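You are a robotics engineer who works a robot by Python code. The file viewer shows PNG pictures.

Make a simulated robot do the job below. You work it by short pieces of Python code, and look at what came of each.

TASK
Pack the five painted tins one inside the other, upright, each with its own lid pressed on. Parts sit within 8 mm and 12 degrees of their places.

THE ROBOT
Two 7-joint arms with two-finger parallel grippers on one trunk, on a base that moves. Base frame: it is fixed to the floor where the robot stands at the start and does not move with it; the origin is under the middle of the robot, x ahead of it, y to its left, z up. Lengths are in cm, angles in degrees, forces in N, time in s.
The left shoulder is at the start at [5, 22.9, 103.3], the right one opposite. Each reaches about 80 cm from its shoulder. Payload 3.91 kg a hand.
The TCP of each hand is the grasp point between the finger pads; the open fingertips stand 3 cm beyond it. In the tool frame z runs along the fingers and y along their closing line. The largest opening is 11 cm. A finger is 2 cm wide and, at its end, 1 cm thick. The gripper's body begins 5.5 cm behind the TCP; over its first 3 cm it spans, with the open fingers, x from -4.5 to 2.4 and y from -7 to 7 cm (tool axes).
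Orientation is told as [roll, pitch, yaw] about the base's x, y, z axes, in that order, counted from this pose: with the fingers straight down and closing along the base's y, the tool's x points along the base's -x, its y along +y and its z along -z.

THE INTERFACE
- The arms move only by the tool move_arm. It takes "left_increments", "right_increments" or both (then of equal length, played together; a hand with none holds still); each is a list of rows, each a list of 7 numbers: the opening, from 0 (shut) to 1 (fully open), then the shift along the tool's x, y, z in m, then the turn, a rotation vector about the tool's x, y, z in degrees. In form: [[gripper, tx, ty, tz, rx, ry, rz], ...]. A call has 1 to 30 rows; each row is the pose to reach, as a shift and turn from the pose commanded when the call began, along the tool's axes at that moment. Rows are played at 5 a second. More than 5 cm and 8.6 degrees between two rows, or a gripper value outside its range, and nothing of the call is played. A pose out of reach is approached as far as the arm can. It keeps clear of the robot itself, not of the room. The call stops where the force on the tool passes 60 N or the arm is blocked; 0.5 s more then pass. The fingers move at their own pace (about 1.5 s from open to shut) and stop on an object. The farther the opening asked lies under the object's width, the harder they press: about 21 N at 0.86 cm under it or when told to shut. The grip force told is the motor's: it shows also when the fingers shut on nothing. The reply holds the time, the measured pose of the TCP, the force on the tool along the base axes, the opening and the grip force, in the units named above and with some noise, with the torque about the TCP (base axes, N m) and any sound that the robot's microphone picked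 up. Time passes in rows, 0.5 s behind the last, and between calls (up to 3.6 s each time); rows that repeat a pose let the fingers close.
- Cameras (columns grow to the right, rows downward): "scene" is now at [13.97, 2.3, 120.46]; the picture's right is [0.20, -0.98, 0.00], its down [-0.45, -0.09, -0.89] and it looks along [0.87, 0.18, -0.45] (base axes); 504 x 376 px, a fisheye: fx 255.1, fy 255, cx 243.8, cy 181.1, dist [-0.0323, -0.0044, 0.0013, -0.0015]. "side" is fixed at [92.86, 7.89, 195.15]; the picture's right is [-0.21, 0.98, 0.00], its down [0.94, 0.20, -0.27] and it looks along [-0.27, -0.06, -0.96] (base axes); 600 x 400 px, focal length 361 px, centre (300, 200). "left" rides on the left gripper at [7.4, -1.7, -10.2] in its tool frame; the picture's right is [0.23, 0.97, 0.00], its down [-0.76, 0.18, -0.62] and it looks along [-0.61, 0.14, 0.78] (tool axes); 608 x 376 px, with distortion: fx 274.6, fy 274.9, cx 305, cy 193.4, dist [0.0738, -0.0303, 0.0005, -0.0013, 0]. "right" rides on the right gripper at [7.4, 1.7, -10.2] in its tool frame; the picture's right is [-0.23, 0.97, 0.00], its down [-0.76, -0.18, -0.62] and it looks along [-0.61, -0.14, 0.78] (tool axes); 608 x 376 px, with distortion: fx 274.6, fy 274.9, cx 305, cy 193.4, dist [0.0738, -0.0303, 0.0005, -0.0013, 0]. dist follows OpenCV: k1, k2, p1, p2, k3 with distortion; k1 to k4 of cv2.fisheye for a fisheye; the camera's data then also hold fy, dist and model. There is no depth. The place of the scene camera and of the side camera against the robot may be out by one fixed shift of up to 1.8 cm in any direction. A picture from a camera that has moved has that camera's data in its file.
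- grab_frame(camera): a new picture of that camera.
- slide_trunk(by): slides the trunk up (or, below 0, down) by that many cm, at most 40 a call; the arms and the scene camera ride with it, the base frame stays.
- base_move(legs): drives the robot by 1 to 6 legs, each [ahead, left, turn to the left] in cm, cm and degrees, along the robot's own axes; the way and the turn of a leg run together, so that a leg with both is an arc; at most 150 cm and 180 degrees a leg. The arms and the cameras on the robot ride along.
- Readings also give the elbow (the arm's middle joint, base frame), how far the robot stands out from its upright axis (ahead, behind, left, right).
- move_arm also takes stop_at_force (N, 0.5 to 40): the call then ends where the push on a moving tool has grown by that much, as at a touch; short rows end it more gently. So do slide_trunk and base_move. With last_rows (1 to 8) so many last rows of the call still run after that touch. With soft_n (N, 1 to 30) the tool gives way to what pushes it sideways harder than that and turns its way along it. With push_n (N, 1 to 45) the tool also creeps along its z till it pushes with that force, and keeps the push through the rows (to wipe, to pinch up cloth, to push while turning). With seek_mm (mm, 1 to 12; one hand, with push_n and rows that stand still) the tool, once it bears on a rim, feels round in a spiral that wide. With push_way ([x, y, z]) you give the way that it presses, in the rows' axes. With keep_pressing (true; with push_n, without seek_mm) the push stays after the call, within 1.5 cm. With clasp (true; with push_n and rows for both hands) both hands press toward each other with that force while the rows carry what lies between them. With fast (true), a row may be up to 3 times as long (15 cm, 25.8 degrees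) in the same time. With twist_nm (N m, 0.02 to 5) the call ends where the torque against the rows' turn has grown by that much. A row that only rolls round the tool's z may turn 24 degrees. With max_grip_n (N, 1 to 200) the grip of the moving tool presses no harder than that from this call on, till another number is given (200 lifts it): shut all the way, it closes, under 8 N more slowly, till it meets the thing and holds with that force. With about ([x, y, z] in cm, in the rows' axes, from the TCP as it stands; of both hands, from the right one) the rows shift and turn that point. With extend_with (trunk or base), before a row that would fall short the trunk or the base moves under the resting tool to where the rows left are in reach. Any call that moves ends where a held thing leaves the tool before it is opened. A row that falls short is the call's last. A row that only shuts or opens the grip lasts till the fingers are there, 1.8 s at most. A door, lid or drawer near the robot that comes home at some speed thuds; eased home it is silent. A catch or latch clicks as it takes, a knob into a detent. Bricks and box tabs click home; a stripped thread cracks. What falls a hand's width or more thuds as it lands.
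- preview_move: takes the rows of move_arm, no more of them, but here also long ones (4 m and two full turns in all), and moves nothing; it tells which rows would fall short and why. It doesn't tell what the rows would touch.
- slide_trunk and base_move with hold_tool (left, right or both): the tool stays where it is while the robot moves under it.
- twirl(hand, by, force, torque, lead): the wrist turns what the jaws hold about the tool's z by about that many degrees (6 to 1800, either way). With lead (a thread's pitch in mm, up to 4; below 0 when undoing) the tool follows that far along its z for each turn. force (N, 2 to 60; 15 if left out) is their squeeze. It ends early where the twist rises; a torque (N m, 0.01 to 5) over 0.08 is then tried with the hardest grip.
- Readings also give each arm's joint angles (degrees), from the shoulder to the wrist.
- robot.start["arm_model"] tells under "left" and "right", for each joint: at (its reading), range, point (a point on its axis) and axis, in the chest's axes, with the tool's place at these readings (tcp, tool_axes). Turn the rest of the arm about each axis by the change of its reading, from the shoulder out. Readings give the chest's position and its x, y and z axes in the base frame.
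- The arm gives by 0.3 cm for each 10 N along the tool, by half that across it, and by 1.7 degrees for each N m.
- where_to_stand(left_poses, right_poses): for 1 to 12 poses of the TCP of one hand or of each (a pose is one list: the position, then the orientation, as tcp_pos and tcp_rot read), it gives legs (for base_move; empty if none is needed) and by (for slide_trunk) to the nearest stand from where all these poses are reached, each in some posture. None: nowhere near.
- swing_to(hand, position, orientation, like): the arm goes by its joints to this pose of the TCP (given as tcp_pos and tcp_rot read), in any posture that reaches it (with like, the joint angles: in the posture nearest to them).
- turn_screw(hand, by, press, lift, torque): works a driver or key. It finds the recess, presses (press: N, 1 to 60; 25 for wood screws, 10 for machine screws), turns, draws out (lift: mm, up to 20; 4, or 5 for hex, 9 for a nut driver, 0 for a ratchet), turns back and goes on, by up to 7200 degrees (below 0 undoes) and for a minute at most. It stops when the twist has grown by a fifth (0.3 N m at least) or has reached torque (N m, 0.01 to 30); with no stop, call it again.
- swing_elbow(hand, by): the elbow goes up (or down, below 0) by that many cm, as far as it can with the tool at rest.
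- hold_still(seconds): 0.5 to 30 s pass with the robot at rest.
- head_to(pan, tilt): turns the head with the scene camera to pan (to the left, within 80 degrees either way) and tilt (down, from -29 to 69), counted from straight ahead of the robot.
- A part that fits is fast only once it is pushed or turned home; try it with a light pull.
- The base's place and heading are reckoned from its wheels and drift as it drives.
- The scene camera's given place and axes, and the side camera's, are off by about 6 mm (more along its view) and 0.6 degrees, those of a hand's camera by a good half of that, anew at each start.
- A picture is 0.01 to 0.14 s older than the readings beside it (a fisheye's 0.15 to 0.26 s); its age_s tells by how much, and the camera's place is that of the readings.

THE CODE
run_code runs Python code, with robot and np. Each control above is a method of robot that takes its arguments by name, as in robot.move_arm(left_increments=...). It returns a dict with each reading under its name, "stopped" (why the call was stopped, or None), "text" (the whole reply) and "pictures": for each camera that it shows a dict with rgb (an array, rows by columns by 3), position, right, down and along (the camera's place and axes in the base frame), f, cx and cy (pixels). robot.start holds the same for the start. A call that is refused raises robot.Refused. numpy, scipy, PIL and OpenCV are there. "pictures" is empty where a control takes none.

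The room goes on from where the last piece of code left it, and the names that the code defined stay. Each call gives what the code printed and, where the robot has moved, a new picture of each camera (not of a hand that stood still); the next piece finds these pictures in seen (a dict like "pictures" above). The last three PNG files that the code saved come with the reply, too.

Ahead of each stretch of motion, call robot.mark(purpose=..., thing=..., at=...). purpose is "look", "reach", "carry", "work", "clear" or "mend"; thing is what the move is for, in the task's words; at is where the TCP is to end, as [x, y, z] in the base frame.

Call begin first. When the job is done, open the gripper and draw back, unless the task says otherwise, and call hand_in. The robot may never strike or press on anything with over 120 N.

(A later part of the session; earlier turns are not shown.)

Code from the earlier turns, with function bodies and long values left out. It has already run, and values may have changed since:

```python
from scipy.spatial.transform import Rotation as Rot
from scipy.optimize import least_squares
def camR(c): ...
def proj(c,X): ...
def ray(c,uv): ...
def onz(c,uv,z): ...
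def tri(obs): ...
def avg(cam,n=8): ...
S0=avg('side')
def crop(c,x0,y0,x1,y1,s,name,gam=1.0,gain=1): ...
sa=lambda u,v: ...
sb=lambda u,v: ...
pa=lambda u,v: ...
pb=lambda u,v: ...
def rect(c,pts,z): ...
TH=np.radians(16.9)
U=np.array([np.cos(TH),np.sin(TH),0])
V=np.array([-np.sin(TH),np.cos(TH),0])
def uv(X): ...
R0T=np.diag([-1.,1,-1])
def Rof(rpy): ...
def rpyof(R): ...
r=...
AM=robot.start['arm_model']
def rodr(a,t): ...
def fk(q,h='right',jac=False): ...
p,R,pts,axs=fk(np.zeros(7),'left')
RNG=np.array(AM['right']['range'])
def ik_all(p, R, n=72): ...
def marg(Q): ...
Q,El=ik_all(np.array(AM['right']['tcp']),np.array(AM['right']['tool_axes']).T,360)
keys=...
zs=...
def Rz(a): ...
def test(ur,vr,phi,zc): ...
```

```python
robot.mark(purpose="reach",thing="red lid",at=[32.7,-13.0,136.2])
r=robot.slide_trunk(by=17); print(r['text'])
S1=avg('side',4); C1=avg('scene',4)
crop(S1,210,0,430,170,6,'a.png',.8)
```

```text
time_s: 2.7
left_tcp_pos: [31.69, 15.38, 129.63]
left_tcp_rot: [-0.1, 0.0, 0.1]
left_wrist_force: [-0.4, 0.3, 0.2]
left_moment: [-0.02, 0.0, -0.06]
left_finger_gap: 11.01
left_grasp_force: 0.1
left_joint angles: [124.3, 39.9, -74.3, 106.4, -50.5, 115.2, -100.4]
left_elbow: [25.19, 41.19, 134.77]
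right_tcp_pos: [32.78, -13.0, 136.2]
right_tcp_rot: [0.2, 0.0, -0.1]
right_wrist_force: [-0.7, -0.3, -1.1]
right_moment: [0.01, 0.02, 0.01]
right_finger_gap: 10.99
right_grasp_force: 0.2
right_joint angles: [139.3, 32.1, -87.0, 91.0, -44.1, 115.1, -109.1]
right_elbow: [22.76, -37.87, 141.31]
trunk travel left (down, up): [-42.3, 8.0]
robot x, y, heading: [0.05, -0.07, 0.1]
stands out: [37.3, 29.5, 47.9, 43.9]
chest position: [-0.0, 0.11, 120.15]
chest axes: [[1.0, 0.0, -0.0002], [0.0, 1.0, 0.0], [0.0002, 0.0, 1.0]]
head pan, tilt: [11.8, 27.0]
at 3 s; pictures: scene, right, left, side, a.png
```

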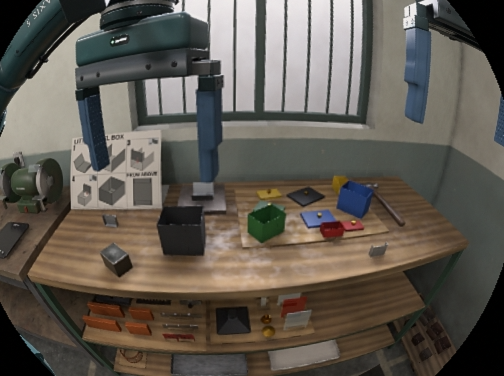

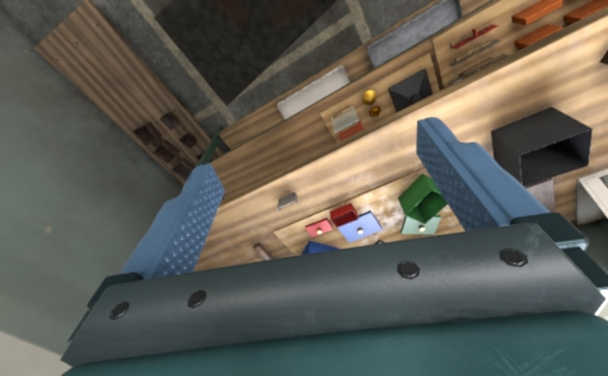

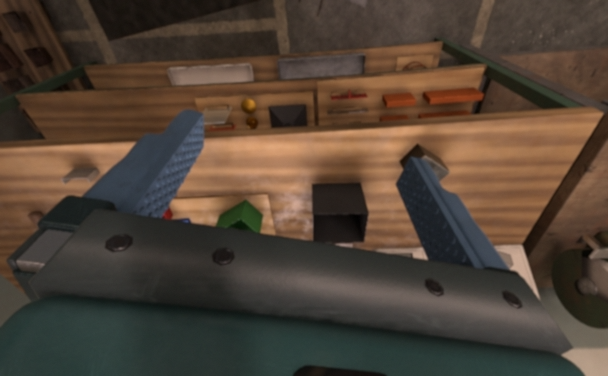

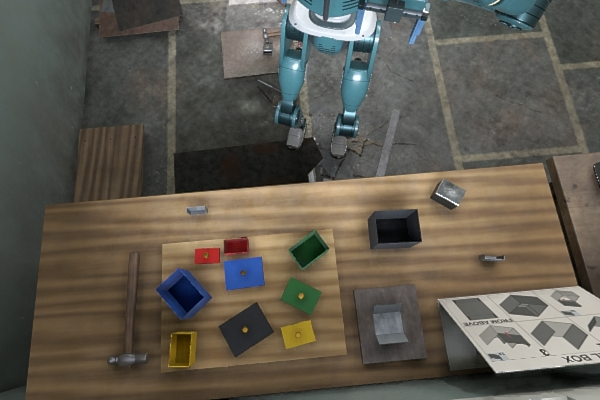

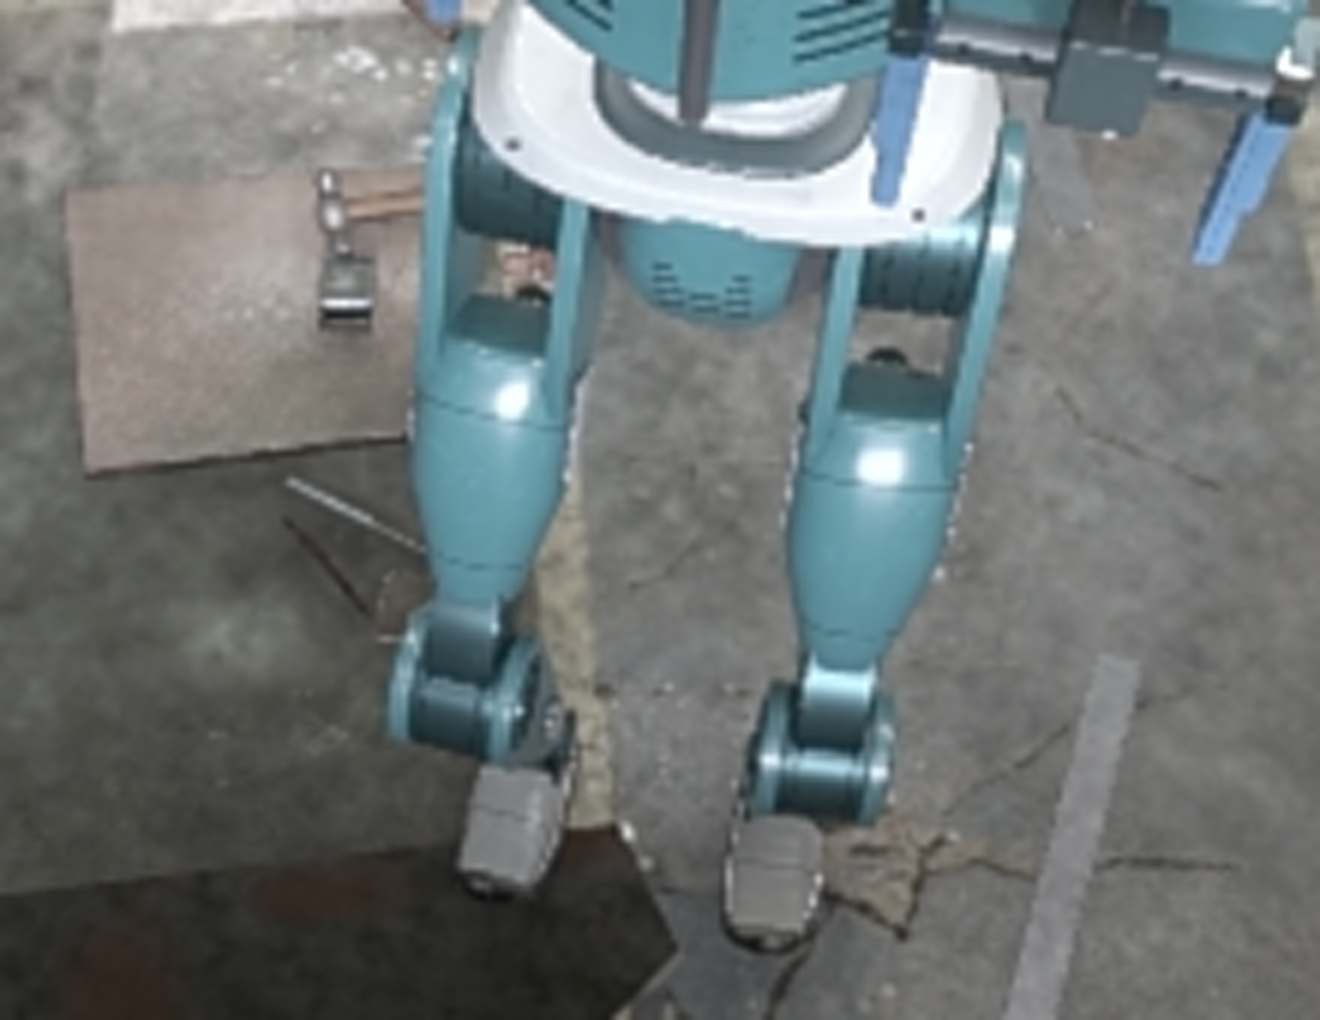

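```python
Rr=seen['right']; Ll=seen['left']
for k,a,b,c in (('kred',sa(329,326),(320,231),(352,221)),('kblue',sa(515,413),(360,231),(319,215)),('kgreen',sa(805,529),(422,228),None)):
    print(k,tri([(S0,a),(Rr,b)]), tri([(S0,a),(C1,c)]) if c else '')
print(tri([(S0,pb(1180,113)),(Ll,(367,213))]),tri([(S0,pb(1180,113)),(Rr,(591,135))]),tri([(Rr,(591,135)),(Ll,(367,213))]))
print(onz(S1,[(278,123),(356,136)],42),onz(S1,[(291,149),(338,158)],3))
```

```text
kred (array([ 85.29, -21.27,  88.74]), [array([2.8, 0.4]), array([-2.4,  1.1])]) (array([ 85.49, -21.25,  88.97]), [array([2.5, 0.9]), array([ 2.2, -0.2])])
kblue (array([87.88, -9.47, 88.8 ]), [array([2.4, 0.1]), array([-2.1,  0.9])]) (array([88.02, -9.52, 88.55]), [array([2.3, 0.6]), array([ 1.9, -0.1])])
kgreen (array([90.71,  8.32, 88.72]), [array([ 2.5, -0.2]), array([-2.5,  0.8])]) 
(array([60.77, 35.69, 95.71]), [array([ 1.8, -0.1]), array([-2.3, -0.5])]) (array([61.47, 34.82, 98.02]), [array([ 1. , -0.4]), array([-2.1,  0.6])]) (array([61.98, 36.64, 95.73]), [array([-1.9, -4.5]), array([-0.1,  4.3])])
[[ 15.66 -18.84  42.  ]
 [ 14.74  18.09  42.  ]] [[ 10.64 -14.64   3.  ]
 [ 10.57  12.87   3.  ]]
at 3 s; pictures: none, as the robot has not moved
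```

```python
ur,vr,phi=-29.5,-22,47
X=(54.97+ur)*U+vr*V; th=np.radians(16.9+phi-0.1)
al=(Rz(-np.degrees(th)/2)@X)/(np.sin(th/2)/(th/2)); print(X,al)
robot.mark(purpose="reach",thing="red lid",at=[float(x) for x in X+Rz(16.9+phi)@[32.7,-13,136.2]])
r=robot.base_move(legs=[[float(al[0]),float(al[1]),float(np.degrees(th))]]); print(r['text'])
r=robot.head_to(pan=-50,tilt=45); print(r['text'])
print(uv(r['robot x, y, heading']))
```

```text
[ 30.77 -13.65   0.  ] [ 19.92 -29.33   0.  ]
time_s: 10.1
left_tcp_pos: [31.56, 21.65, 129.79]
left_tcp_rot: [0.0, 0.0, 60.8]
left_wrist_force: [-0.3, -0.4, 0.3]
left_moment: [-0.05, 0.02, -0.02]
left_finger_gap: 11.01
left_grasp_force: 0.1
left_joint angles: [124.3, 39.9, -74.3, 106.3, -50.5, 115.2, -100.4]
left_elbow: [5.98, 28.92, 134.8]
right_tcp_pos: [56.86, 8.7, 136.18]
right_tcp_rot: [0.1, -0.1, 60.6]
right_wrist_force: [0.4, 0.4, 0.2]
right_moment: [0.03, -0.01, 0.0]
right_finger_gap: 10.99
right_grasp_force: 0.0
right_joint angles: [139.4, 32.0, -87.0, 90.9, -44.0, 115.1, -109.1]
right_elbow: [73.5, -12.06, 141.0]
trunk travel left (down, up): [-42.3, 8.0]
robot x, y, heading: [29.21, -13.48, 61.1]
stands out: [37.2, 29.5, 47.9, 43.9]
chest position: [29.41, -13.51, 120.4]
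chest axes: [[0.4898, 0.8718, 0.0], [-0.8718, 0.4898, 0.0], [0.0, 0.0, 1.0]]
head pan, tilt: [11.8, 27.0]
stops so far: 1
stopped in leg 1: the robot was blocked (the scanner: something stands in the base's way); the commanded pose is now the measured one
time_s: 11.8
left_tcp_pos: [31.56, 21.65, 129.79]
left_tcp_rot: [0.0, 0.0, 60.8]
left_wrist_force: [-0.8, 0.5, 0.9]
left_moment: [-0.02, -0.05, -0.02]
left_finger_gap: 11.01
left_grasp_force: 0.1
left_joint angles: [124.3, 39.9, -74.3, 106.3, -50.5, 115.2, -100.4]
left_elbow: [5.98, 28.92, 134.8]
right_tcp_pos: [56.86, 8.7, 136.18]
right_tcp_rot: [0.1, -0.1, 60.6]
right_wrist_force: [0.1, 0.6, -0.2]
right_moment: [-0.01, 0.01, -0.02]
right_finger_gap: 10.99
right_grasp_force: 0.1
right_joint angles: [139.4, 32.0, -87.0, 90.9, -44.0, 115.1, -109.1]
right_elbow: [73.5, -12.06, 141.0]
trunk travel left (down, up): [-42.3, 8.0]
robot x, y, heading: [29.21, -13.48, 61.1]
stands out: [37.2, 29.5, 47.9, 43.9]
chest position: [29.41, -13.51, 120.4]
chest axes: [[0.4898, 0.8718, 0.0], [-0.8718, 0.4898, 0.0], [0.0, 0.0, 1.0]]
head pan, tilt: [-50.0, 45.0]
stops so far: 1
[-30.94 -21.39]
at 12 s; pictures: scene, right, left, side
```

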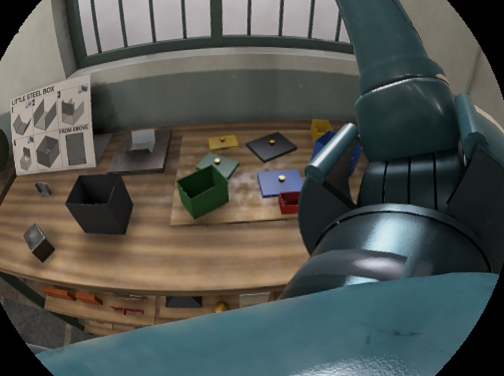

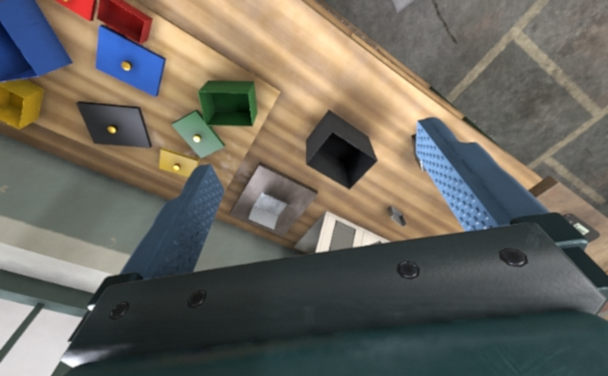

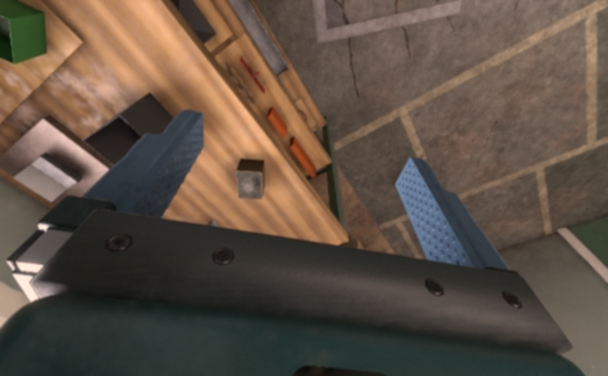

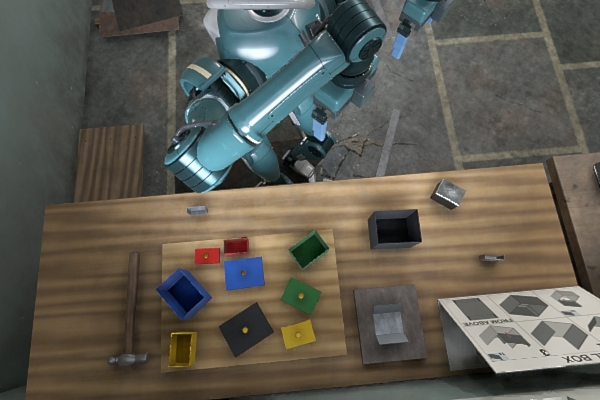

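```python
H1=avg('right',4); C2=avg('scene',4)
print({k:v for k,v in H1.items() if k!='rgb'})
g=robot.grab_frame(camera='right'); print(g.keys(), g['text'], g['pictures']['right']['position'])
for k,a,b,c in (('kblue',sa(515,413),(127,65.5),(281.5,177.5)),('kgreen',sa(805,529),(197,138.5),(217,160.5)),('kblack',sa(525,698),(112,129.5),(272,142)),('kyel',sa(790,722),(176,167),(222.5,140.5))):
    print(k,onz(S0,a,88.8),onz(H1,b,88.8),onz(C2,c,88.8),tri([(H1,b),(C2,c)]))
crop(H1,0,0,280,190,5,'a.png',.8)
crop(C2,160,110,370,230,7,'b.png',.8)
```

```text
{'position': array([ 51.67,   3.08, 146.39]), 'right': array([-0.74,  0.68, -0.  ]), 'down': array([0.53, 0.58, 0.62]), 'along': array([ 0.42,  0.46, -0.78]), 'f': 274.6, 'cx': 305.0, 'cy': 193.4, 'fy': 274.9, 'dist': array([ 0.07, -0.03,  0.  , -0.  ,  0.  ]), 'model': 'radial', 'age_s': 0.048, 't': None}
dict_keys(['stopped', 'text', 'taken', 'pictures']) taken [ 51.67   3.08 146.39]
kblue [[ 88.   -10.16  88.8 ]] [[86.65 -9.03 88.8 ]] [[ 88.24 -10.09  88.8 ]] (array([86.29, -9.44, 90.11]), [array([-4.8, -1.3]), array([-2.7,  1.2])])
kgreen [[90.92  7.63 88.8 ]] [[90.06  8.39 88.8 ]] [[91.7   7.94 88.8 ]] (array([89.4 ,  7.77, 90.41]), [array([-3. , -0.3]), array([-2.,  1.])])
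kblack [[103.01  -5.75  88.8 ]] [[101.88  -5.09  88.8 ]] [[103.15  -6.08  88.8 ]] (array([101.94,  -5.6 ,  89.25]), [array([-3.7, -0.5]), array([-1.9,  0.9])])
kyel [[101.22   8.93  88.8 ]] [[100.44   9.41  88.8 ]] [[101.11   8.77  88.8 ]] (array([100.8 ,   9.08,  88.74]), [array([-1.9, -0.1]), array([-1.2,  0.6])])
at 12 s; pictures: a.png, b.png
```

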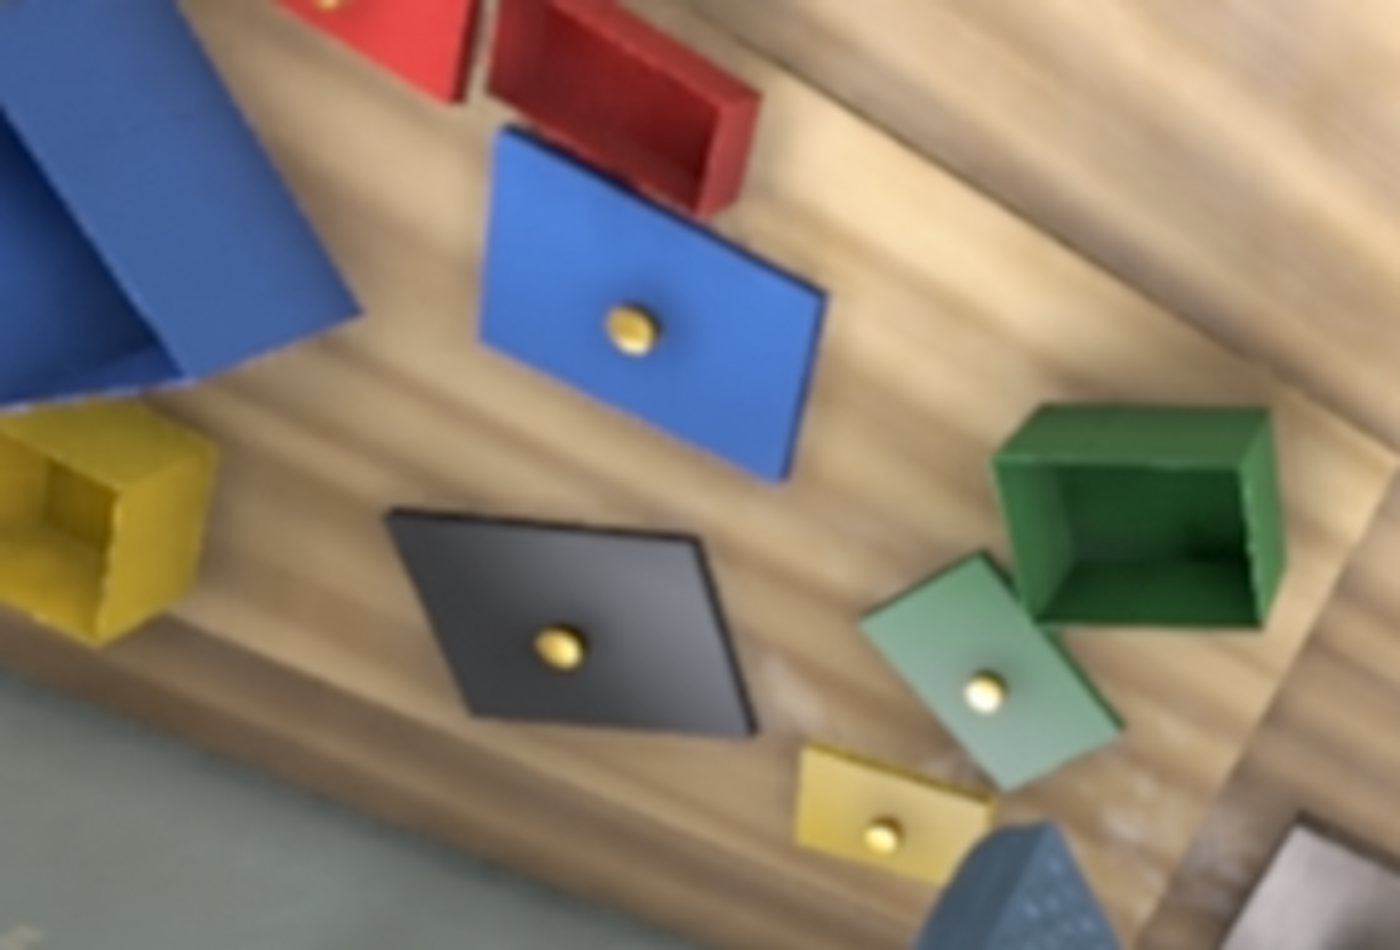

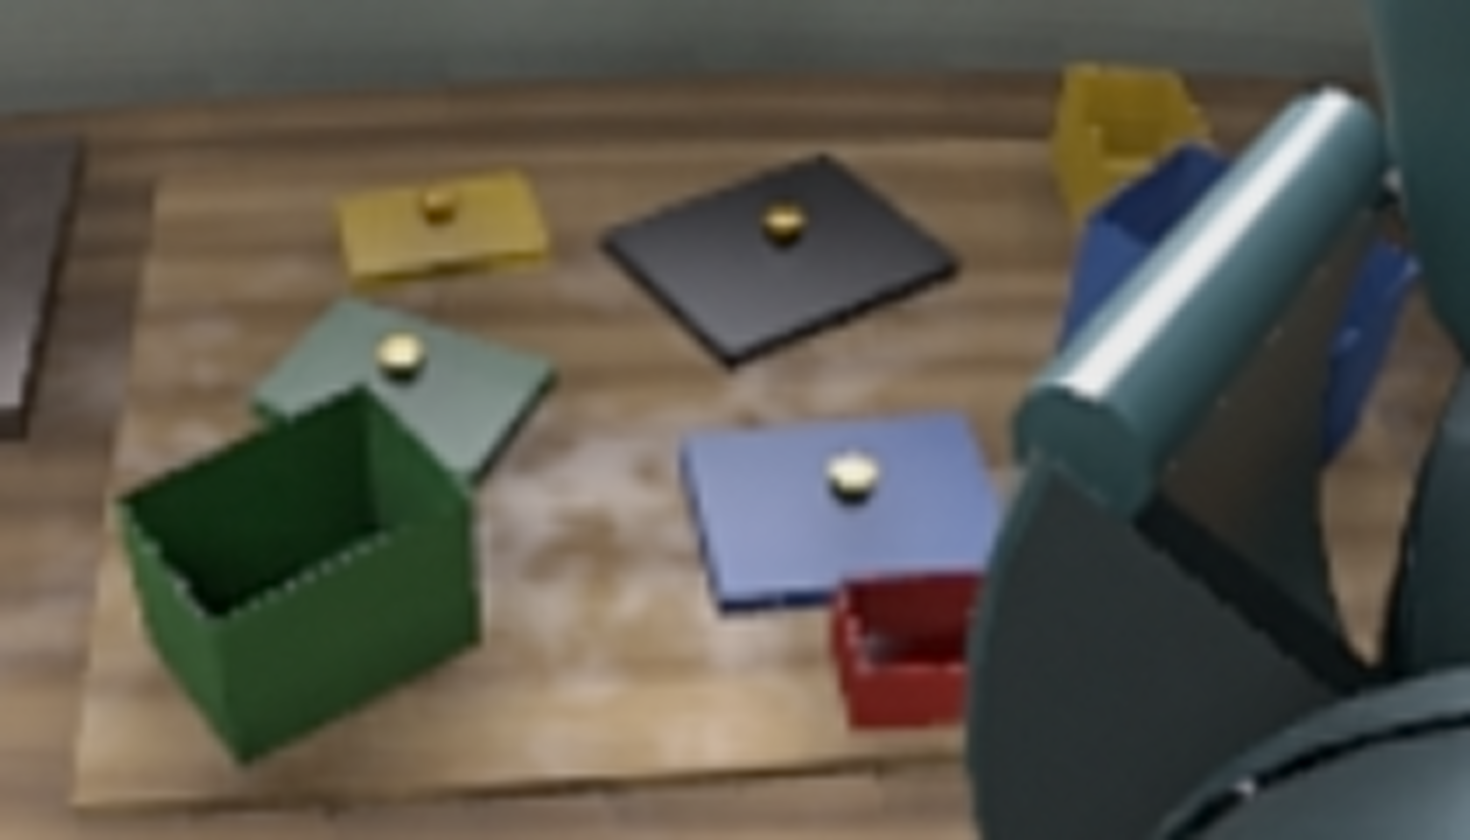

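```python
class ST: pass
st=ST(); st.p=np.array([56.86,8.7,136.18]); st.R=Rof([0.15,-0.03,60.63]); st.g=1.0; st.last=r
def row(p,R,g,p0=None,R0=None):
    p0=st.p if p0 is None else p0; R0=st.R if R0 is None else R0
    return [float(g)]+[float(x) for x in R0.T@(np.array(p)-p0)/100]+[float(x) for x in Rot.from_matrix(R0.T@R).as_rotvec(degrees=True)]
def curve(pts,rad=4):
    pts=[np.array(p,float) for p in pts]; out=[pts[0]]
    for i in range(1,len(pts)-1):
        a,b,c=pts[i-1],pts[i],pts[i+1]; la=np.linalg.norm(b-a); lc=np.linalg.norm(c-b)
        ra=min(rad,la*(0.5 if i>1 else 1)); rc=min(rad,lc*(0.5 if i<len(pts)-2 else 1))
        A=b+(a-b)/la*ra; Cc=b+(c-b)/lc*rc
        for t in np.linspace(0,1,15): out.append((1-t)**2*A+2*t*(1-t)*b+t*t*Cc)
    out.append(pts[-1]); out=np.array(out); s=np.r_[0,np.cumsum(np.linalg.norm(np.diff(out,axis=0),axis=1)+1e-9)]
    return (lambda f:np.array([np.interp(f*s[-1],s,out[:,k]) for k in range(3)])),s[-1]
def prof(t,a=0.3):
    v=1/(1-a)
    return v*t*t/(2*a) if t<a else (1-v*(1-t)**2/(2*a) if t>1-a else v*(t-a/2))
def plan(pts,R=None,g=None,vmax=3.5,wmax=7.5,rad=4,rw=(0,1),gw=(0,1),nmin=2):
    R=st.R if R is None else R; g=st.g if g is None else g
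    f,L=curve([st.p]+list(pts),rad); rv=Rot.from_matrix(st.R.T@R).as_rotvec()
    for n in range(nmin,31):
        s=np.array([prof(t) for t in np.linspace(0,1,n+1)]); sr=np.clip((s-rw[0])/(rw[1]-rw[0]),0,1)
        if np.diff(s).max()*L<=vmax and np.diff(sr).max()*np.degrees(np.linalg.norm(rv))<=wmax: break
    sg=np.clip((s-gw[0])/(gw[1]-gw[0]),0,1)
    return [(f(s[i]),st.R@Rot.from_rotvec(rv*sr[i]).as_matrix(),st.g+(g-st.g)*sg[i]) for i in range(1,n+1)]
def show(r):
    print('\n'.join(l for l in r['text'].split('\n') if not l.startswith(('left_','stands','chest axes','head','robot x','trunk'))))
def play(P,**kw):
    r=robot.move_arm(right_increments=[row(*x) for x in P],**kw); st.last=r; st.g=P[-1][2]
    if r['stopped'] or 'push_n' in kw or 'soft_n' in kw or 'commanded pose is now' in r['text']:
        st.p=np.array(r['right_tcp_pos']); st.R=Rof(r['right_tcp_rot'])
    else: st.p=np.array(P[-1][0]); st.R=P[-1][1]
    show(r); print('cmd',st.p,rpyof(st.R)); return r
seq=[(83.5,-19.5,106,14.4),(84.3,-21,90.8,14.4),(80,-13,96,18),(80,-13,93.5,18),(82,-13,104,10),(110.3,-20,102,-77.6),(110.3,-20,93.5,-77.6),(110.3,-20,102,-77.6),(100.6,9.2,100,-153),(100.6,9.2,90.7,-153)]
print(robot.preview_move(right_increments=[row(s[:3],Rof([0,0,s[3]]),.4) for s in seq])['text'])
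P=plan([[78,-13,116],[83.5,-19.8,105]],Rof([0,0,14.4]),0.55,rad=12); print(len(P))
print(robot.preview_move(right_increments=[row(*x) for x in P])['text'])
```

```text
right hand would fall short: row 1, 2, 3, 9, 10 (row 1: joint 1, 6 at its end (1 is at the shoulder); short by 20.2 cm and 18.0 degrees; another posture of the arm reaches the last pose; with extend_with the robot looks for a place from which the rows are in reach)
21
right hand would fall short: row 12, 13, 14, 15, 16, 17, 18, 19, 20, 21 (row 12: joint 1, 6 at its end (1 is at the shoulder); short by 3.3 cm and 3.0 degrees; another posture of the arm reaches the last pose; with extend_with the robot looks for a place from which the rows are in reach)
at 12 s; pictures: scene, side
```

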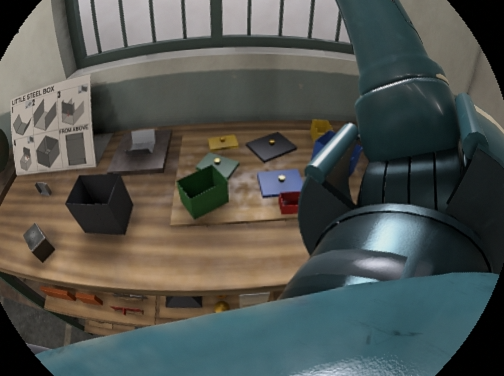

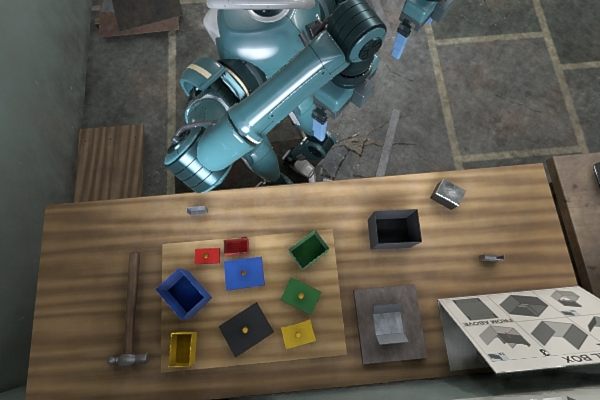

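```python
CH=np.array([29.41,-13.51,120.4]); RC=np.array(r['chest axes']).T
def sols(p,yaw,n=24,pr=True):
    Q,El=ik_all(RC.T@(np.array(p)-CH),RC.T@Rof([0,0,yaw]),n); m=marg(Q) if len(Q) else np.zeros(0)
    for q,e,mm in zip(Q,El,m):
        if mm>0 and pr: print('  ',np.round(q).astype(int),np.round(RC@e+CH).astype(int),int(mm))
    return Q[m>0]
for s in [(83.5,-19.8,105,14.4),(84.3,-21,90.8,14.4),(80,-13,93.5,18),(110.3,-20,93.5,-77.6),(96.3,-23.2,110,146.3)]:
    print(s); sols(s[:3],s[3])
```

```text
08 -129] [ 70 -45 115] 7
(84.3, -21, 90.8, 14.4)
   [  57   -1   91  120  -60 -104  -68] [ 66   2 103] 10
   [ 69   0  99 120 -68 -93 -74] [ 68   4 109] 22
   [ 82   3 107 120 -75 -80 -78] [ 70   5 115] 24
   [ 94   7 114 120 -81 -67 -81] [ 72   4 122] 24
   [105  13 119 120 -88 -54 -83] [ 73   1 127] 24
   [117  19 124 120 -95 -41 -82] [ 75  -3 132] 22
   [ 128   27  128  120 -106  -28  -78] [ 76  -9 136] 19
   [ 140   35  130  120 -128  -16  -62] [ 77 -15 138] 17
   [167  51 127 120 122 -19  36] [ 76 -28 138] 3
   [-53  49  52 120  66 -95  42] [ 66 -45 108] 13
   [ -39   41   50  120   58 -107   36] [ 64 -42 102] 8
   [ 57  -1  91 120 120 104 112] [ 66   2 103] 10
   [ 69   0  99 120 112  93 106] [ 68   4 109] 22
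   [ 82   3 107 120 105  80 102] [ 70   5 115] 24
   [ 94   7 114 120  99  67  99] [ 72   4 122] 24
   [105  13 119 120  92  54  97] [ 73   1 127] 24
   [117  19 124 120  85  41  98] [ 75  -3 132] 22
   [128  27 128 120  74  28 102] [ 76  -9 136] 19
   [140  35 130 120  52  16 118] [ 77 -15 138] 17
   [152  43 130 120  -8  11 172] [ 77 -22 139] 0
   [ 167   51  127  120  -58   19 -144] [ 76 -28 138] 3
   [ -53   49   52  120 -114   95 -138] [ 66 -45 108] 13
   [ -39   41   50  120 -122  107 -144] [ 64 -42 102] 8
   [ -40  145  -50  120 -128  -16  -62] [ 77 -15 138] 1
   [-13 129 -53 120 122 -19  36] [ 76 -28 138] 18
   [  5 122 -61 120 103 -31  48] [ 75 -34 135] 24
   [ 30 117 -74 120  94 -44  51] [ 74 -39 131] 24
   [ 59 115 -92 120  86 -57  51] [ 72 -43 126] 24
   [  87  118 -110  120   80  -70   50] [ 70 -45 120] 24
   [ 110  123 -121  120   73  -83   47] [ 68 -46 114] 23
   [ 127  131 -128  120   66  -95   42] [ 66 -45 108] 16
   [ 141  139 -130  120   58 -107   36] [ 64 -42 102] 8
   [-40 145 -50 120  52  16 118] [ 77 -15 138] 1
   [-28 137 -50 120  -8  11 172] [ 77 -22 139] 0
   [ -13  129  -53  120  -58   19 -144] [ 76 -28 138] 18
   [   5  122  -61  120  -77   31 -132] [ 75 -34 135] 24
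   [  30  117  -74  120  -86   44 -129] [ 74 -39 131] 24
   [  59  115  -92  120  -94   57 -129] [ 72 -43 126] 24
   [  87  118 -110  120 -100   70 -130] [ 70 -45 120] 24
   [ 110  123 -121  120 -107   83 -133] [ 68 -46 114] 23
   [ 127  131 -128  120 -114   95 -138] [ 66 -45 108] 16
   [ 141  139 -130  120 -122  107 -144] [ 64 -42 102] 8
(80, -13, 93.5, 18)
   [  52  -17   77  128  -61 -112  -59] [ 58   4 102] 3
   [ 66 -18  88 128 -69 -99 -65] [ 58   8 108] 4
   [ 80 -18  99 128 -75 -86 -69] [ 60   9 115] 5
   [ 94 -14 110 128 -81 -73 -72] [ 62   9 122] 8
   [106  -9 119 128 -86 -59 -74] [ 64   7 128] 14
   [117  -1 127 128 -92 -46 -74] [ 66   4 133] 15
   [ 127    7  134  128 -100  -32  -72] [ 69  -1 138] 13
   [ 137   17  139  128 -115  -19  -62] [ 71  -7 141] 8
   [ 146   27  142  128 -164   -9  -19] [ 73 -13 142] 0
   [155  38 144 128 125 -15  47] [ 75 -20 141] 2
   [166  49 144 128 104 -27  63] [ 76 -27 139] 3
   [-49  62  44 128  71 -95  60] [ 72 -42 111] 15
   [ -33   52   37  128   64 -107   55] [ 70 -40 104] 7
   [ 52 -17  77 128 119 112 121] [ 58   4 102] 3
   [ 66 -18  88 128 111  99 115] [ 58   8 108] 4
   [ 80 -18  99 128 105  86 111] [ 60   9 115] 5
   [ 94 -14 110 128  99  73 108] [ 62   9 122] 8
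   [106  -9 119 128  94  59 106] [ 64   7 128] 14
   [117  -1 127 128  88  46 106] [ 66   4 133] 15
   [127   7 134 128  80  32 108] [ 69  -1 138] 13
   [137  17 139 128  65  19 118] [ 71  -7 141] 8
   [146  27 142 128  16   9 161] [ 73 -13 142] 4
   [ 155   38  144  128  -55   15 -133] [ 75 -20 141] 2
   [ 166   49  144  128  -76   27 -117] [ 76 -27 139] 3
   [ -49   62   44  128 -109   95 -120] [ 72 -42 111] 15
   [ -33   52   37  128 -116  107 -125] [ 70 -40 104] 7
   [-25 142 -36 128 125 -15  47] [ 75 -20 141] 4
   [-14 131 -36 128 104 -27  63] [ 76 -27 139] 15
   [  0 121 -41 128  95 -41  67] [ 76 -32 135] 15
   [ 22 112 -54 128  88 -54  68] [ 76 -37 130] 15
   [ 61 107 -84 128  83 -68  66] [ 75 -40 124] 15
   [ 104  109 -118  128   77  -81   64] [ 74 -42 117] 15
   [ 131  118 -136  128   71  -95   60] [ 72 -42 111] 11
   [ 147  128 -143  128   64 -107   55] [ 70 -40 104] 4
   [ -25  142  -36  128  -55   15 -133] [ 75 -20 141] 4
   [ -14  131  -36  128  -76   27 -117] [ 76 -27 139] 15
   [   0  121  -41  128  -85   41 -113] [ 76 -32 135] 15
   [  22  112  -54  128  -92   54 -112] [ 76 -37 130] 15
   [  61  107  -84  128  -97   68 -114] [ 75 -40 124] 15
   [ 104  109 -118  128 -103   81 -116] [ 74 -42 117] 15
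   [ 131  118 -136  128 -109   95 -120] [ 72 -42 111] 11
   [ 147  128 -143  128 -116  107 -125] [ 70 -40 104] 4
(110.3, -20, 93.5, -77.6)
   [ 36  65   1  38  47 -95  92] [ 81 -26 111] 19
   [ 37  60  14  38  32 -99  88] [ 81 -24 110] 16
   [  40   56   25   38   17 -101   84] [ 81 -23 109] 14
   [  44   52   36   38    2 -102   79] [ 81 -20 108] 13
   [  49   48   47   38  -13 -101   74] [ 81 -18 109] 13
   [ 55  45  57  38 -28 -99  69] [ 81 -16 109] 15
   [ 61  43  67  38 -43 -96  65] [ 81 -15 111] 18
   [ 67  41  77  38 -57 -93  62] [ 81 -13 112] 22
   [ 73  41  87  38 -71 -88  60] [ 81 -13 114] 26
   [ 79  41  97  38 -86 -83  59] [ 81 -12 116] 31
   [  86   42  108   38 -100  -78   59] [ 82 -12 118] 35
   [  92   44  118   38 -114  -74   60] [ 82 -13 120] 29
   [  97   47  128   38 -129  -70   63] [ 82 -14 122] 19
   [ 103   50  138   38 -145  -66   67] [ 82 -16 123] 8
   [ 100   76 -132   38  118  -73   95] [ 82 -27 121] 14
   [ 81  78 -99  38 104 -77  97] [ 82 -28 119] 35
   [ 59  77 -64  38  89 -82  97] [ 82 -28 117] 32
   [ 44  74 -35  38  75 -87  97] [ 81 -28 115] 28
   [ 37  70 -15  38  61 -92  95] [ 81 -27 113] 23
   [  36   65    1   38 -133   95  -88] [ 81 -26 111] 19
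   [  37   60   14   38 -148   99  -92] [ 81 -24 110] 16
   [  40   56   25   38 -163  101  -96] [ 81 -23 109] 1
   [  55   45   57   38  152   99 -111] [ 81 -16 109] 12
   [  61   43   67   38  137   96 -115] [ 81 -15 111] 18
   [  67   41   77   38  123   93 -118] [ 81 -13 112] 22
   [  73   41   87   38  109   88 -120] [ 81 -13 114] 26
   [  79   41   97   38   94   83 -121] [ 81 -12 116] 31
   [  86   42  108   38   80   78 -121] [ 82 -12 118] 35
   [  92   44  118   38   66   74 -120] [ 82 -13 120] 29
   [  97   47  128   38   51   70 -117] [ 82 -14 122] 19
   [ 103   50  138   38   35   66 -113] [ 82 -16 123] 8
   [ 100   76 -132   38  -62   73  -85] [ 82 -27 121] 14
   [ 81  78 -99  38 -76  77 -83] [ 82 -28 119] 35
   [ 59  77 -64  38 -91  82 -83] [ 82 -28 117] 32
   [  44   74  -35   38 -105   87  -83] [ 81 -28 115] 28
   [  37   70  -15   38 -119   92  -85] [ 81 -27 113] 23
(96.3, -23.2, 110, 146.3)
   [  81   23   69   92  -82 -115  163] [ 77  -3 117] 0
   [  92   20   76   92  -92 -104  162] [ 77  -2 122] 9
   [ 103   18   83   92 -102  -93  164] [ 76  -1 127] 8
   [ 114   17   90   92 -113  -82  167] [ 75  -3 132] 5
   [ 147   23  111   92 -152  -58 -170] [ 72 -13 143] 2
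   [ 81  23  69  92  98 115 -17] [ 77  -3 117] 0
   [ 92  20  76  92  88 104 -18] [ 77  -2 122] 11
   [103  18  83  92  78  93 -16] [ 76  -1 127] 22
   [114  17  90  92  67  82 -13] [ 75  -3 132] 32
   [125  18  97  92  56  73  -8] [ 73  -5 137] 40
   [136  20 104  92  43  65   0] [ 73  -9 141] 34
   [147  23 111  92  28  58  10] [ 72 -13 143] 23
   [157  27 117  92  10  55  22] [ 71 -19 145] 12
   [168  33 122  92  -8  55  36] [ 71 -24 145] 1
   [  -1  141  -53   92  155  -58 -132] [ 71 -29 144] 5
   [  10  135  -50   92  139  -64 -121] [ 71 -34 141] 12
   [  22  128  -49   92  126  -72 -113] [ 71 -38 137] 19
   [  36  121  -50   92  114  -81 -107] [ 72 -40 133] 26
   [  55  114  -55   92  104  -91 -104] [ 73 -42 128] 23
   [  80  109  -68   92   94 -102 -102] [ 74 -42 123] 12
   [ 114  107  -90   92   83 -113 -103] [ 75 -41 118] 2
   [ -1 141 -53  92 -25  58  48] [ 71 -29 144] 5
   [ 10 135 -50  92 -41  64  59] [ 71 -34 141] 12
   [ 22 128 -49  92 -54  72  67] [ 71 -38 137] 19
   [ 36 121 -50  92 -66  81  73] [ 72 -40 133] 26
   [ 55 114 -55  92 -76  91  76] [ 73 -42 128] 23
   [ 80 109 -68  92 -86 102  78] [ 74 -42 123] 12
   [114 107 -90  92 -97 113  77] [ 75 -41 118] 2
at 12 s; pictures: none, as the robot has not moved
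```

```python
P=plan([[72,5,106],[83.5,-19.8,103]],Rof([0,0,14.4]),0.55,rad=14); print(len(P))
print(robot.preview_move(right_increments=[row(*x) for x in P])['text'])
seq=[(70,5,110,38),(76,-4,105,28),(83.5,-19.8,103,14.4),(84.3,-21,90.8,14.4),(80,-13,96,18),(80,-13,93.5,18),(82,-13,104,10),(110.3,-20,102,-77.6),(110.3,-20,93.5,-77.6),(110.3,-20,100,-77.6),(100.6,9.2,100,-153),(100.6,9.2,90.7,-153),
(110.3,-20,95.5,-77.6),(77.4,8.2,104,-130.5),(77.4,8.2,95.5,-130.5),(90,8.4,90.7,-194.4),(77.4,8.2,97.3,-130.5),(96.3,-23.2,108,-213.7),(96.3,-23.2,97.3,-213.7),(86.7,-9,90.7,-160.6),(96.3,-23.2,99,-213.7),(66.5,31,111,-165.6)]
print(robot.preview_move(right_increments=[row(s[:3],Rof([0,0,s[3]]),.4) for s in seq[:19]])['text'])
seq2=seq[:2]+[(100,-10,104,-60)]+seq[13:14]+seq[17:]+[(66.5,31,99,-165.6),(101.9,-5,100,-135.5),(101.9,-5,90.7,-135.5),(66.5,31,101,-165.6)]
print(robot.preview_move(right_increments=[row(s[:3],Rof([0,0,s[3]]),.4) for s in seq2])['text'])
```

```text
24
every row is in reach
right hand would fall short: row 11, 12, 13, 14, 15, 16, 17, 18, 19 (row 11: joint 7 at its end (1 is at the shoulder); short by 18.9 cm and 174.0 degrees; another posture of the arm reaches the last pose; with extend_with the robot looks for a place from which the rows are in reach)
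right hand would fall short: row 4, 5, 6, 7, 8, 9, 10, 11, 12, 13 (row 4: joint 7 at its end (1 is at the shoulder); short by 16.0 cm and 160.0 degrees; another posture of the arm reaches the last pose; with extend_with the robot looks for a place from which the rows are in reach)
at 12 s; pictures: scene, side
```

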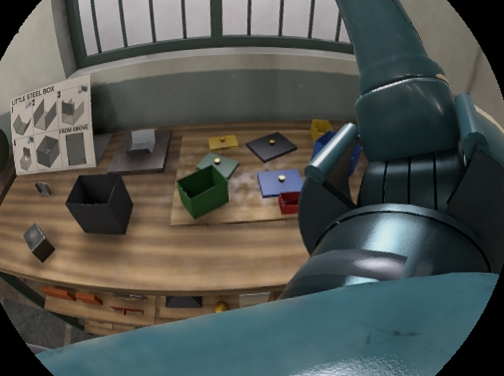

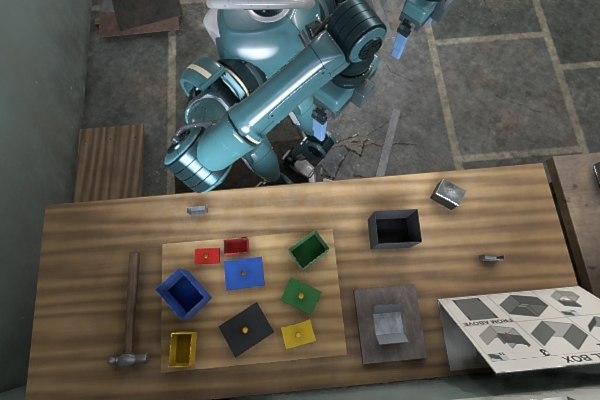

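```python
VIEWS=[]
def snap(name,n=4):
    c=avg('right',n); c['name']=name; c['tcp']=np.array(st.last['right_tcp_pos']); c['rot']=np.array(st.last['right_tcp_rot']); c['gap']=st.last['right_finger_gap']; c['cmd']=(st.p.copy(),st.R.copy())
    VIEWS.append(c); return c
H1=snap('h1')
robot.mark(purpose="reach",thing="red lid",at=[83.5,-19.8,103])
r=play(P); H2=snap('h2'); crop(H2,0,0,608,376,2,'a.png')
```

```text
time_s: 17.0
right_tcp_pos: [83.52, -19.9, 102.98]
right_tcp_rot: [0.1, 0.1, 14.6]
right_wrist_force: [-0.2, 0.0, 0.1]
right_moment: [0.0, -0.01, 0.02]
right_finger_gap: 6.19
right_grasp_force: 0.0
right_joint angles: [101.4, 120.7, -93.5, 125.1, -91.1, 98.4, -129.4]
right_elbow: [69.13, -46.21, 117.28]
right joints allow a turn about the tool's z of: [300.0, -40.0]
chest position: [29.42, -13.53, 120.64]
stops so far: 1
cmd [ 83.5 -19.8 103. ] [ 0.   0.  14.4]
at 17 s; pictures: scene, right, side, a.png
```

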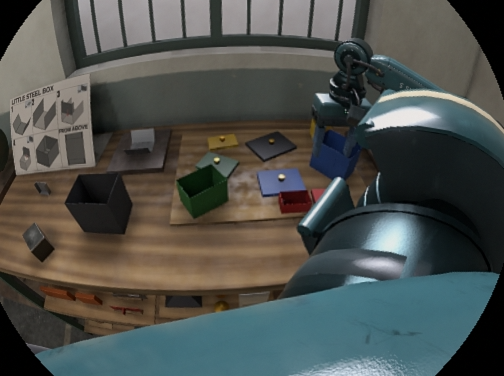

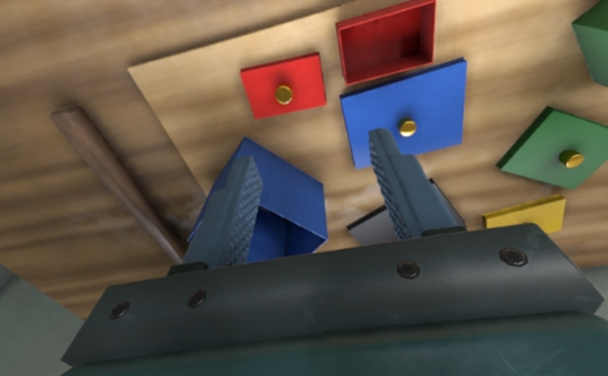

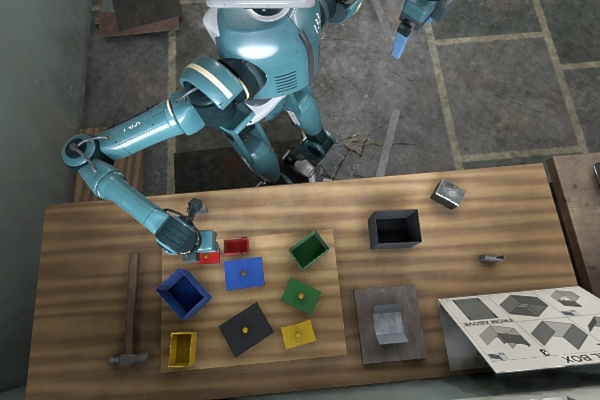

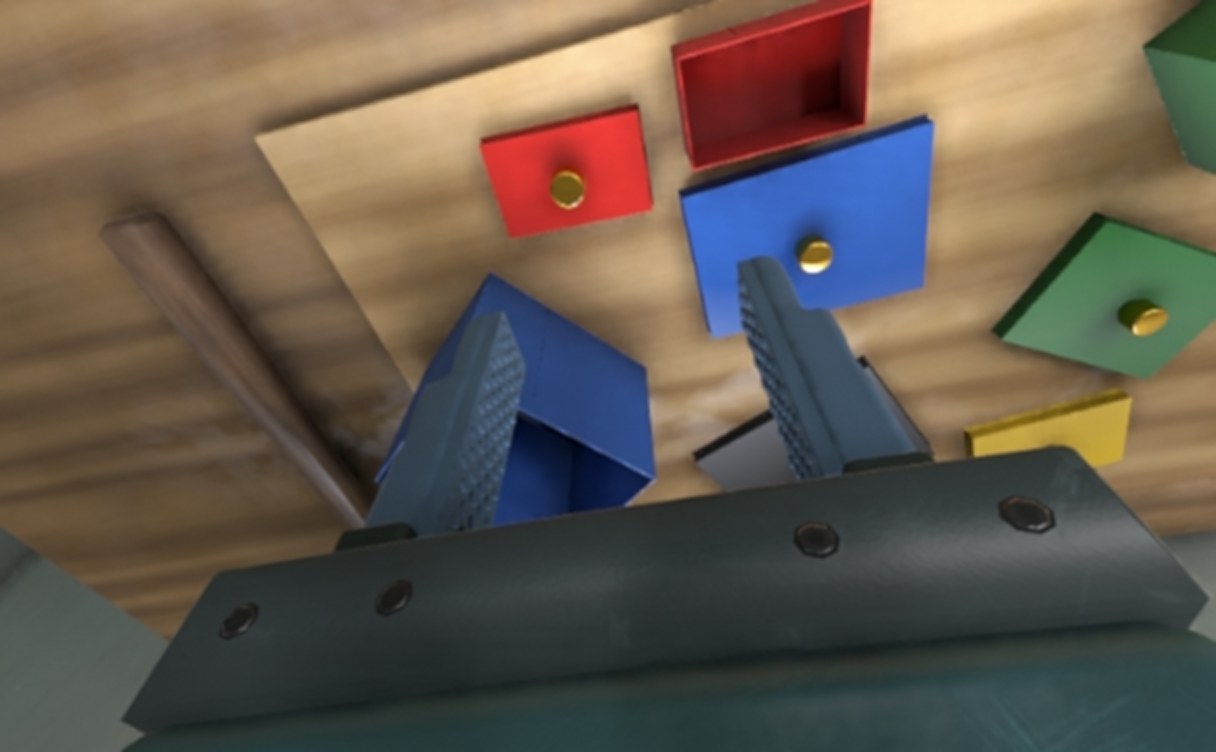

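```python
import copy
# model parameters in one flat dict
M={'zb':86.9,'zt':86.3,'hl':0.7,'kr':0.8,'kh':1.1}
for k in ('cx','cy','cz','ca','cb','cc'): M[k]=0.0
init={'Lred':(84.2,-20.9,104.4,7.2,4.5),'Lblue':(86.8,-9,109.4,11.2,8.4),'Lblack':(101.9,-4.9,134.5,12.5,9.55),'Lgreen':(90,8.4,75.6,9.8,7.0),'Lyellow':(100.4,9.5,117.2,8.6,5.8),
'red':(79.8,-12.8,108,6.9,4.1,3.4),'yellow':(110.2,-20.2,12.4,8.2,5.5,5.3),'green':(77.3,8.2,139.5,9.45,6.7,7.2),'blue':(95.9,-23.1,56.3,10.7,8,9.0),'black':(66.7,31,104.4,12,9.1,11.2)}
for o,v in init.items():
    for k,x in zip('xyaLWH',v): M[o+'.'+k]=x
OBJS=list(init)
def cam(c,M):
    n=c['name']; R=camR(c); u,_,vt=np.linalg.svd(R); R=u@vt
    d=dict(c); pos=c['position']+np.array([M['cx'],M['cy'],M['cz']])@R
    R2=Rot.from_rotvec([M['ca'],M['cb'],M['cc']],degrees=True).as_matrix()@R
    e=np.array([M.get('%s:%d'%(n,i),0) for i in range(6)]); dR=Rot.from_rotvec(e[3:],degrees=True).as_matrix()
    pos=c['tcp']+dR@(pos-c['tcp'])+e[:3]; R2=R2@dR.T
    d['position']=pos; d['right'],d['down'],d['along']=R2; return d
SG=np.array([[1,1],[-1,1],[-1,-1],[1,-1]])
def boxof(o,M):
    # returns origin(bottom centre), R, dims
    H=M['hl'] if o[0]=='L' else M[o+'.H']; z=M.get(o+'.z',M['zt'] if o=='black' else M['zb'])
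    return np.array([M[o+'.x'],M[o+'.y'],z]),Rz(M[o+'.a']),np.array([M[o+'.L'],M[o+'.W'],H])
UC=np.array([[sx/2,sy/2,h] for h in (0,1) for sx,sy in SG])
def corners(b): return b[0]+(UC*b[2])@b[1].T
EDG=[(i,(i+1)%4) for i in range(4)]+[(4+i,4+(i+1)%4) for i in range(4)]+[(i,i+4) for i in range(4)]
def solve(M,free,fun,prior,loss='soft_l1',fs=1.0):
    x0=np.array([M.get(k,0.) for k in free])
    def f(x):
        m=dict(M); m.update(zip(free,x))
        return np.r_[fun(m),[(m[k]-mu)/s for k,(mu,s) in prior.items() if k in free]]
    s=least_squares(f,x0,loss=loss,f_scale=fs); m=dict(M); m.update(zip(free,s.x))
    try: sd=dict(zip(free,np.sqrt(np.diag(np.linalg.inv(s.jac.T@s.jac)))))
    except Exception: sd={}
    return m,sd,s
h1=lambda u,v:(u/5-.5,v/5-.5); h2=lambda u,v:(u/2-.5,v/2-.5)
CL=[(H1,'Lblue',1,[h1(497,128),h1(822,298),h1(778,482),h1(477,341)]),(H1,'Lblack',1,[h1(384,514),h1(695,544),h1(752,739),h1(472,715)]),
(H1,'Lgreen',1,[h1(860,622),h1(980,553),h1(1122,729),h1(1008,793)]),(H1,'Lyellow',1,[h1(803,748),h1(993,800),h1(792,843)]),
(H1,'green',1,[h1(992,459),h1(1240,466),h1(1262,630),h1(1033,622)]),(H1,'green',0,[h1(1045,403),h1(1270,408)]),
(H1,'red',1,[h1(485,93),h1(718,115),h1(700,222)]),(H1,'red',0,[h1(762,96)]),(H1,'Lred',1,[h1(453,104)]),
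(H1,'blue',1,[h1(190,381)]),(H1,'blue',0,[h1(362,313)]),(H1,'yellow',1,[h1(118,494),h1(101,645)]),(H1,'yellow',0,[h1(219,442),h1(197,590)]),
(H2,'Lred',1,[h2(481,144),h2(638,110),h2(652,208),h2(511,237)]),(H2,'Lblue',1,[h2(682,198),h2(933,122),h2(923,286),h2(714,338)]),(H2,'Lblue',0,[h2(680,191),h2(927,115)]),
(H2,'red',1,[h2(674,60),h2(865,125),h2(694,169)]),(H2,'red',0,[h2(671,45)]),(H2,'Lgreen',1,[h2(1001,340),h2(1107,219),h2(1146,378)]),(H2,'Lgreen',0,[h2(993,330),h2(1096,212)]),
(H2,'blue',0,[h2(490,273),h2(646,368)]),(H2,'blue',1,[h2(655,479)]),(H2,'Lyellow',1,[h2(971,438),h2(1132,397),h2(1123,459)]),(H2,'Lblack',1,[h2(697,463)]),(H2,'green',0,[h2(1143,45),h2(1186,162)])]
def assoc(CL,M):
    out=[]
    for c,o,top,pts in CL:
        q=proj(cam(c,M),corners(boxof(o,M)))[4*top:4*top+4]
        for p in pts: out.append((c,o,4*top+int(np.argmin(np.linalg.norm(q-p,axis=1))),np.array(p)))
    return out
OB=assoc(CL,M)
def fcl(m):
    cs={c['name']:cam(c,m) for c in VIEWS}
    return np.concatenate([proj(cs[c['name']],corners(boxof(o,m))[i])[0]-p for c,o,i,p in OB])/0.5
PR={k:(0,0.3) for k in ('cx','cy','cz')}; PR.update({k:(0,0.35) for k in ('ca','cb','cc')})
for o,v in init.items():
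    for k,x,s in zip('xyaLWH',v,(2,2,2,.2,.2,.4)): PR[o+'.'+k]=(x,s)
def vkeys(c):
    ks=['%s:%d'%(c['name'],i) for i in range(6)]
    for i,k in enumerate(ks): PR.setdefault(k,(0,0.04 if i<3 else 0.08))
    return ks
free=['zb','hl','cx','cy','cz','ca','cb','cc']+[k for k in M if '.' in k and not k.startswith('black')]+vkeys(H1)+vkeys(H2)
M,sd,s=solve(M,free,fcl,PR)
def rep(M,sd,objs=OBJS):
    print({k:(round(float(M[k]),2),round(float(sd.get(k,0)),2)) for k in M if '.' not in k and ':' not in k})
    for o in objs: print(o,np.array([M[o+'.'+k] for k in 'xyaLWH' if o+'.'+k in M]),np.array([sd.get(o+'.'+k,0) for k in 'xyaLWH' if o+'.'+k in M]))
rep(M,sd); print(np.sqrt(np.mean(fcl(M)**2))*.5)
crop(H2,220,0,470,150,6,'a.png',.7)
```

```text
{'zb': (85.79, 0.45), 'zt': (86.3, 0.0), 'hl': (0.87, 0.06), 'kr': (0.8, 0.0), 'kh': (1.1, 0.0), 'cx': (0.17, 0.24), 'cy': (-0.3, 0.35), 'cz': (-0.2, 0.35), 'ca': (-0.17, 0.19), 'cb': (-0.01, 0.21), 'cc': (0.32, 0.25)}
Lred [ 84.04 -21.64 103.11   7.22   4.38] [0.26 0.26 0.45 0.07 0.05]
Lblue [ 87.02  -9.64 108.42  11.16   8.36] [0.29 0.28 0.36 0.07 0.06]
Lblack [102.16  -5.46 132.83  12.49   9.5 ] [0.36 0.35 0.53 0.11 0.11]
Lgreen [90.17  8.12 75.47  9.78  7.14] [0.34 0.32 0.47 0.09 0.06]
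Lyellow [100.79   9.33 116.05   8.72   5.87] [0.38 0.37 0.61 0.08 0.12]
red [ 79.93 -13.43 105.26   6.93   4.07   3.2 ] [0.26 0.25 0.46 0.06 0.06 0.13]
yellow [110.   -21.03  11.87   8.06   5.5    5.41] [0.4  0.38 0.67 0.16 0.2  0.12]
green [ 77.32   7.93 136.82   9.42   6.65   6.93] [0.31 0.28 0.43 0.08 0.07 0.16]
blue [ 95.87 -23.96  55.54  10.83   8.     9.18] [0.32 0.31 0.55 0.09 0.2  0.09]
black [ 66.7  31.  104.4  12.    9.1  11.2] [0 0 0 0 0 0]
0.42033243294759554
at 17 s; pictures: a.png
```

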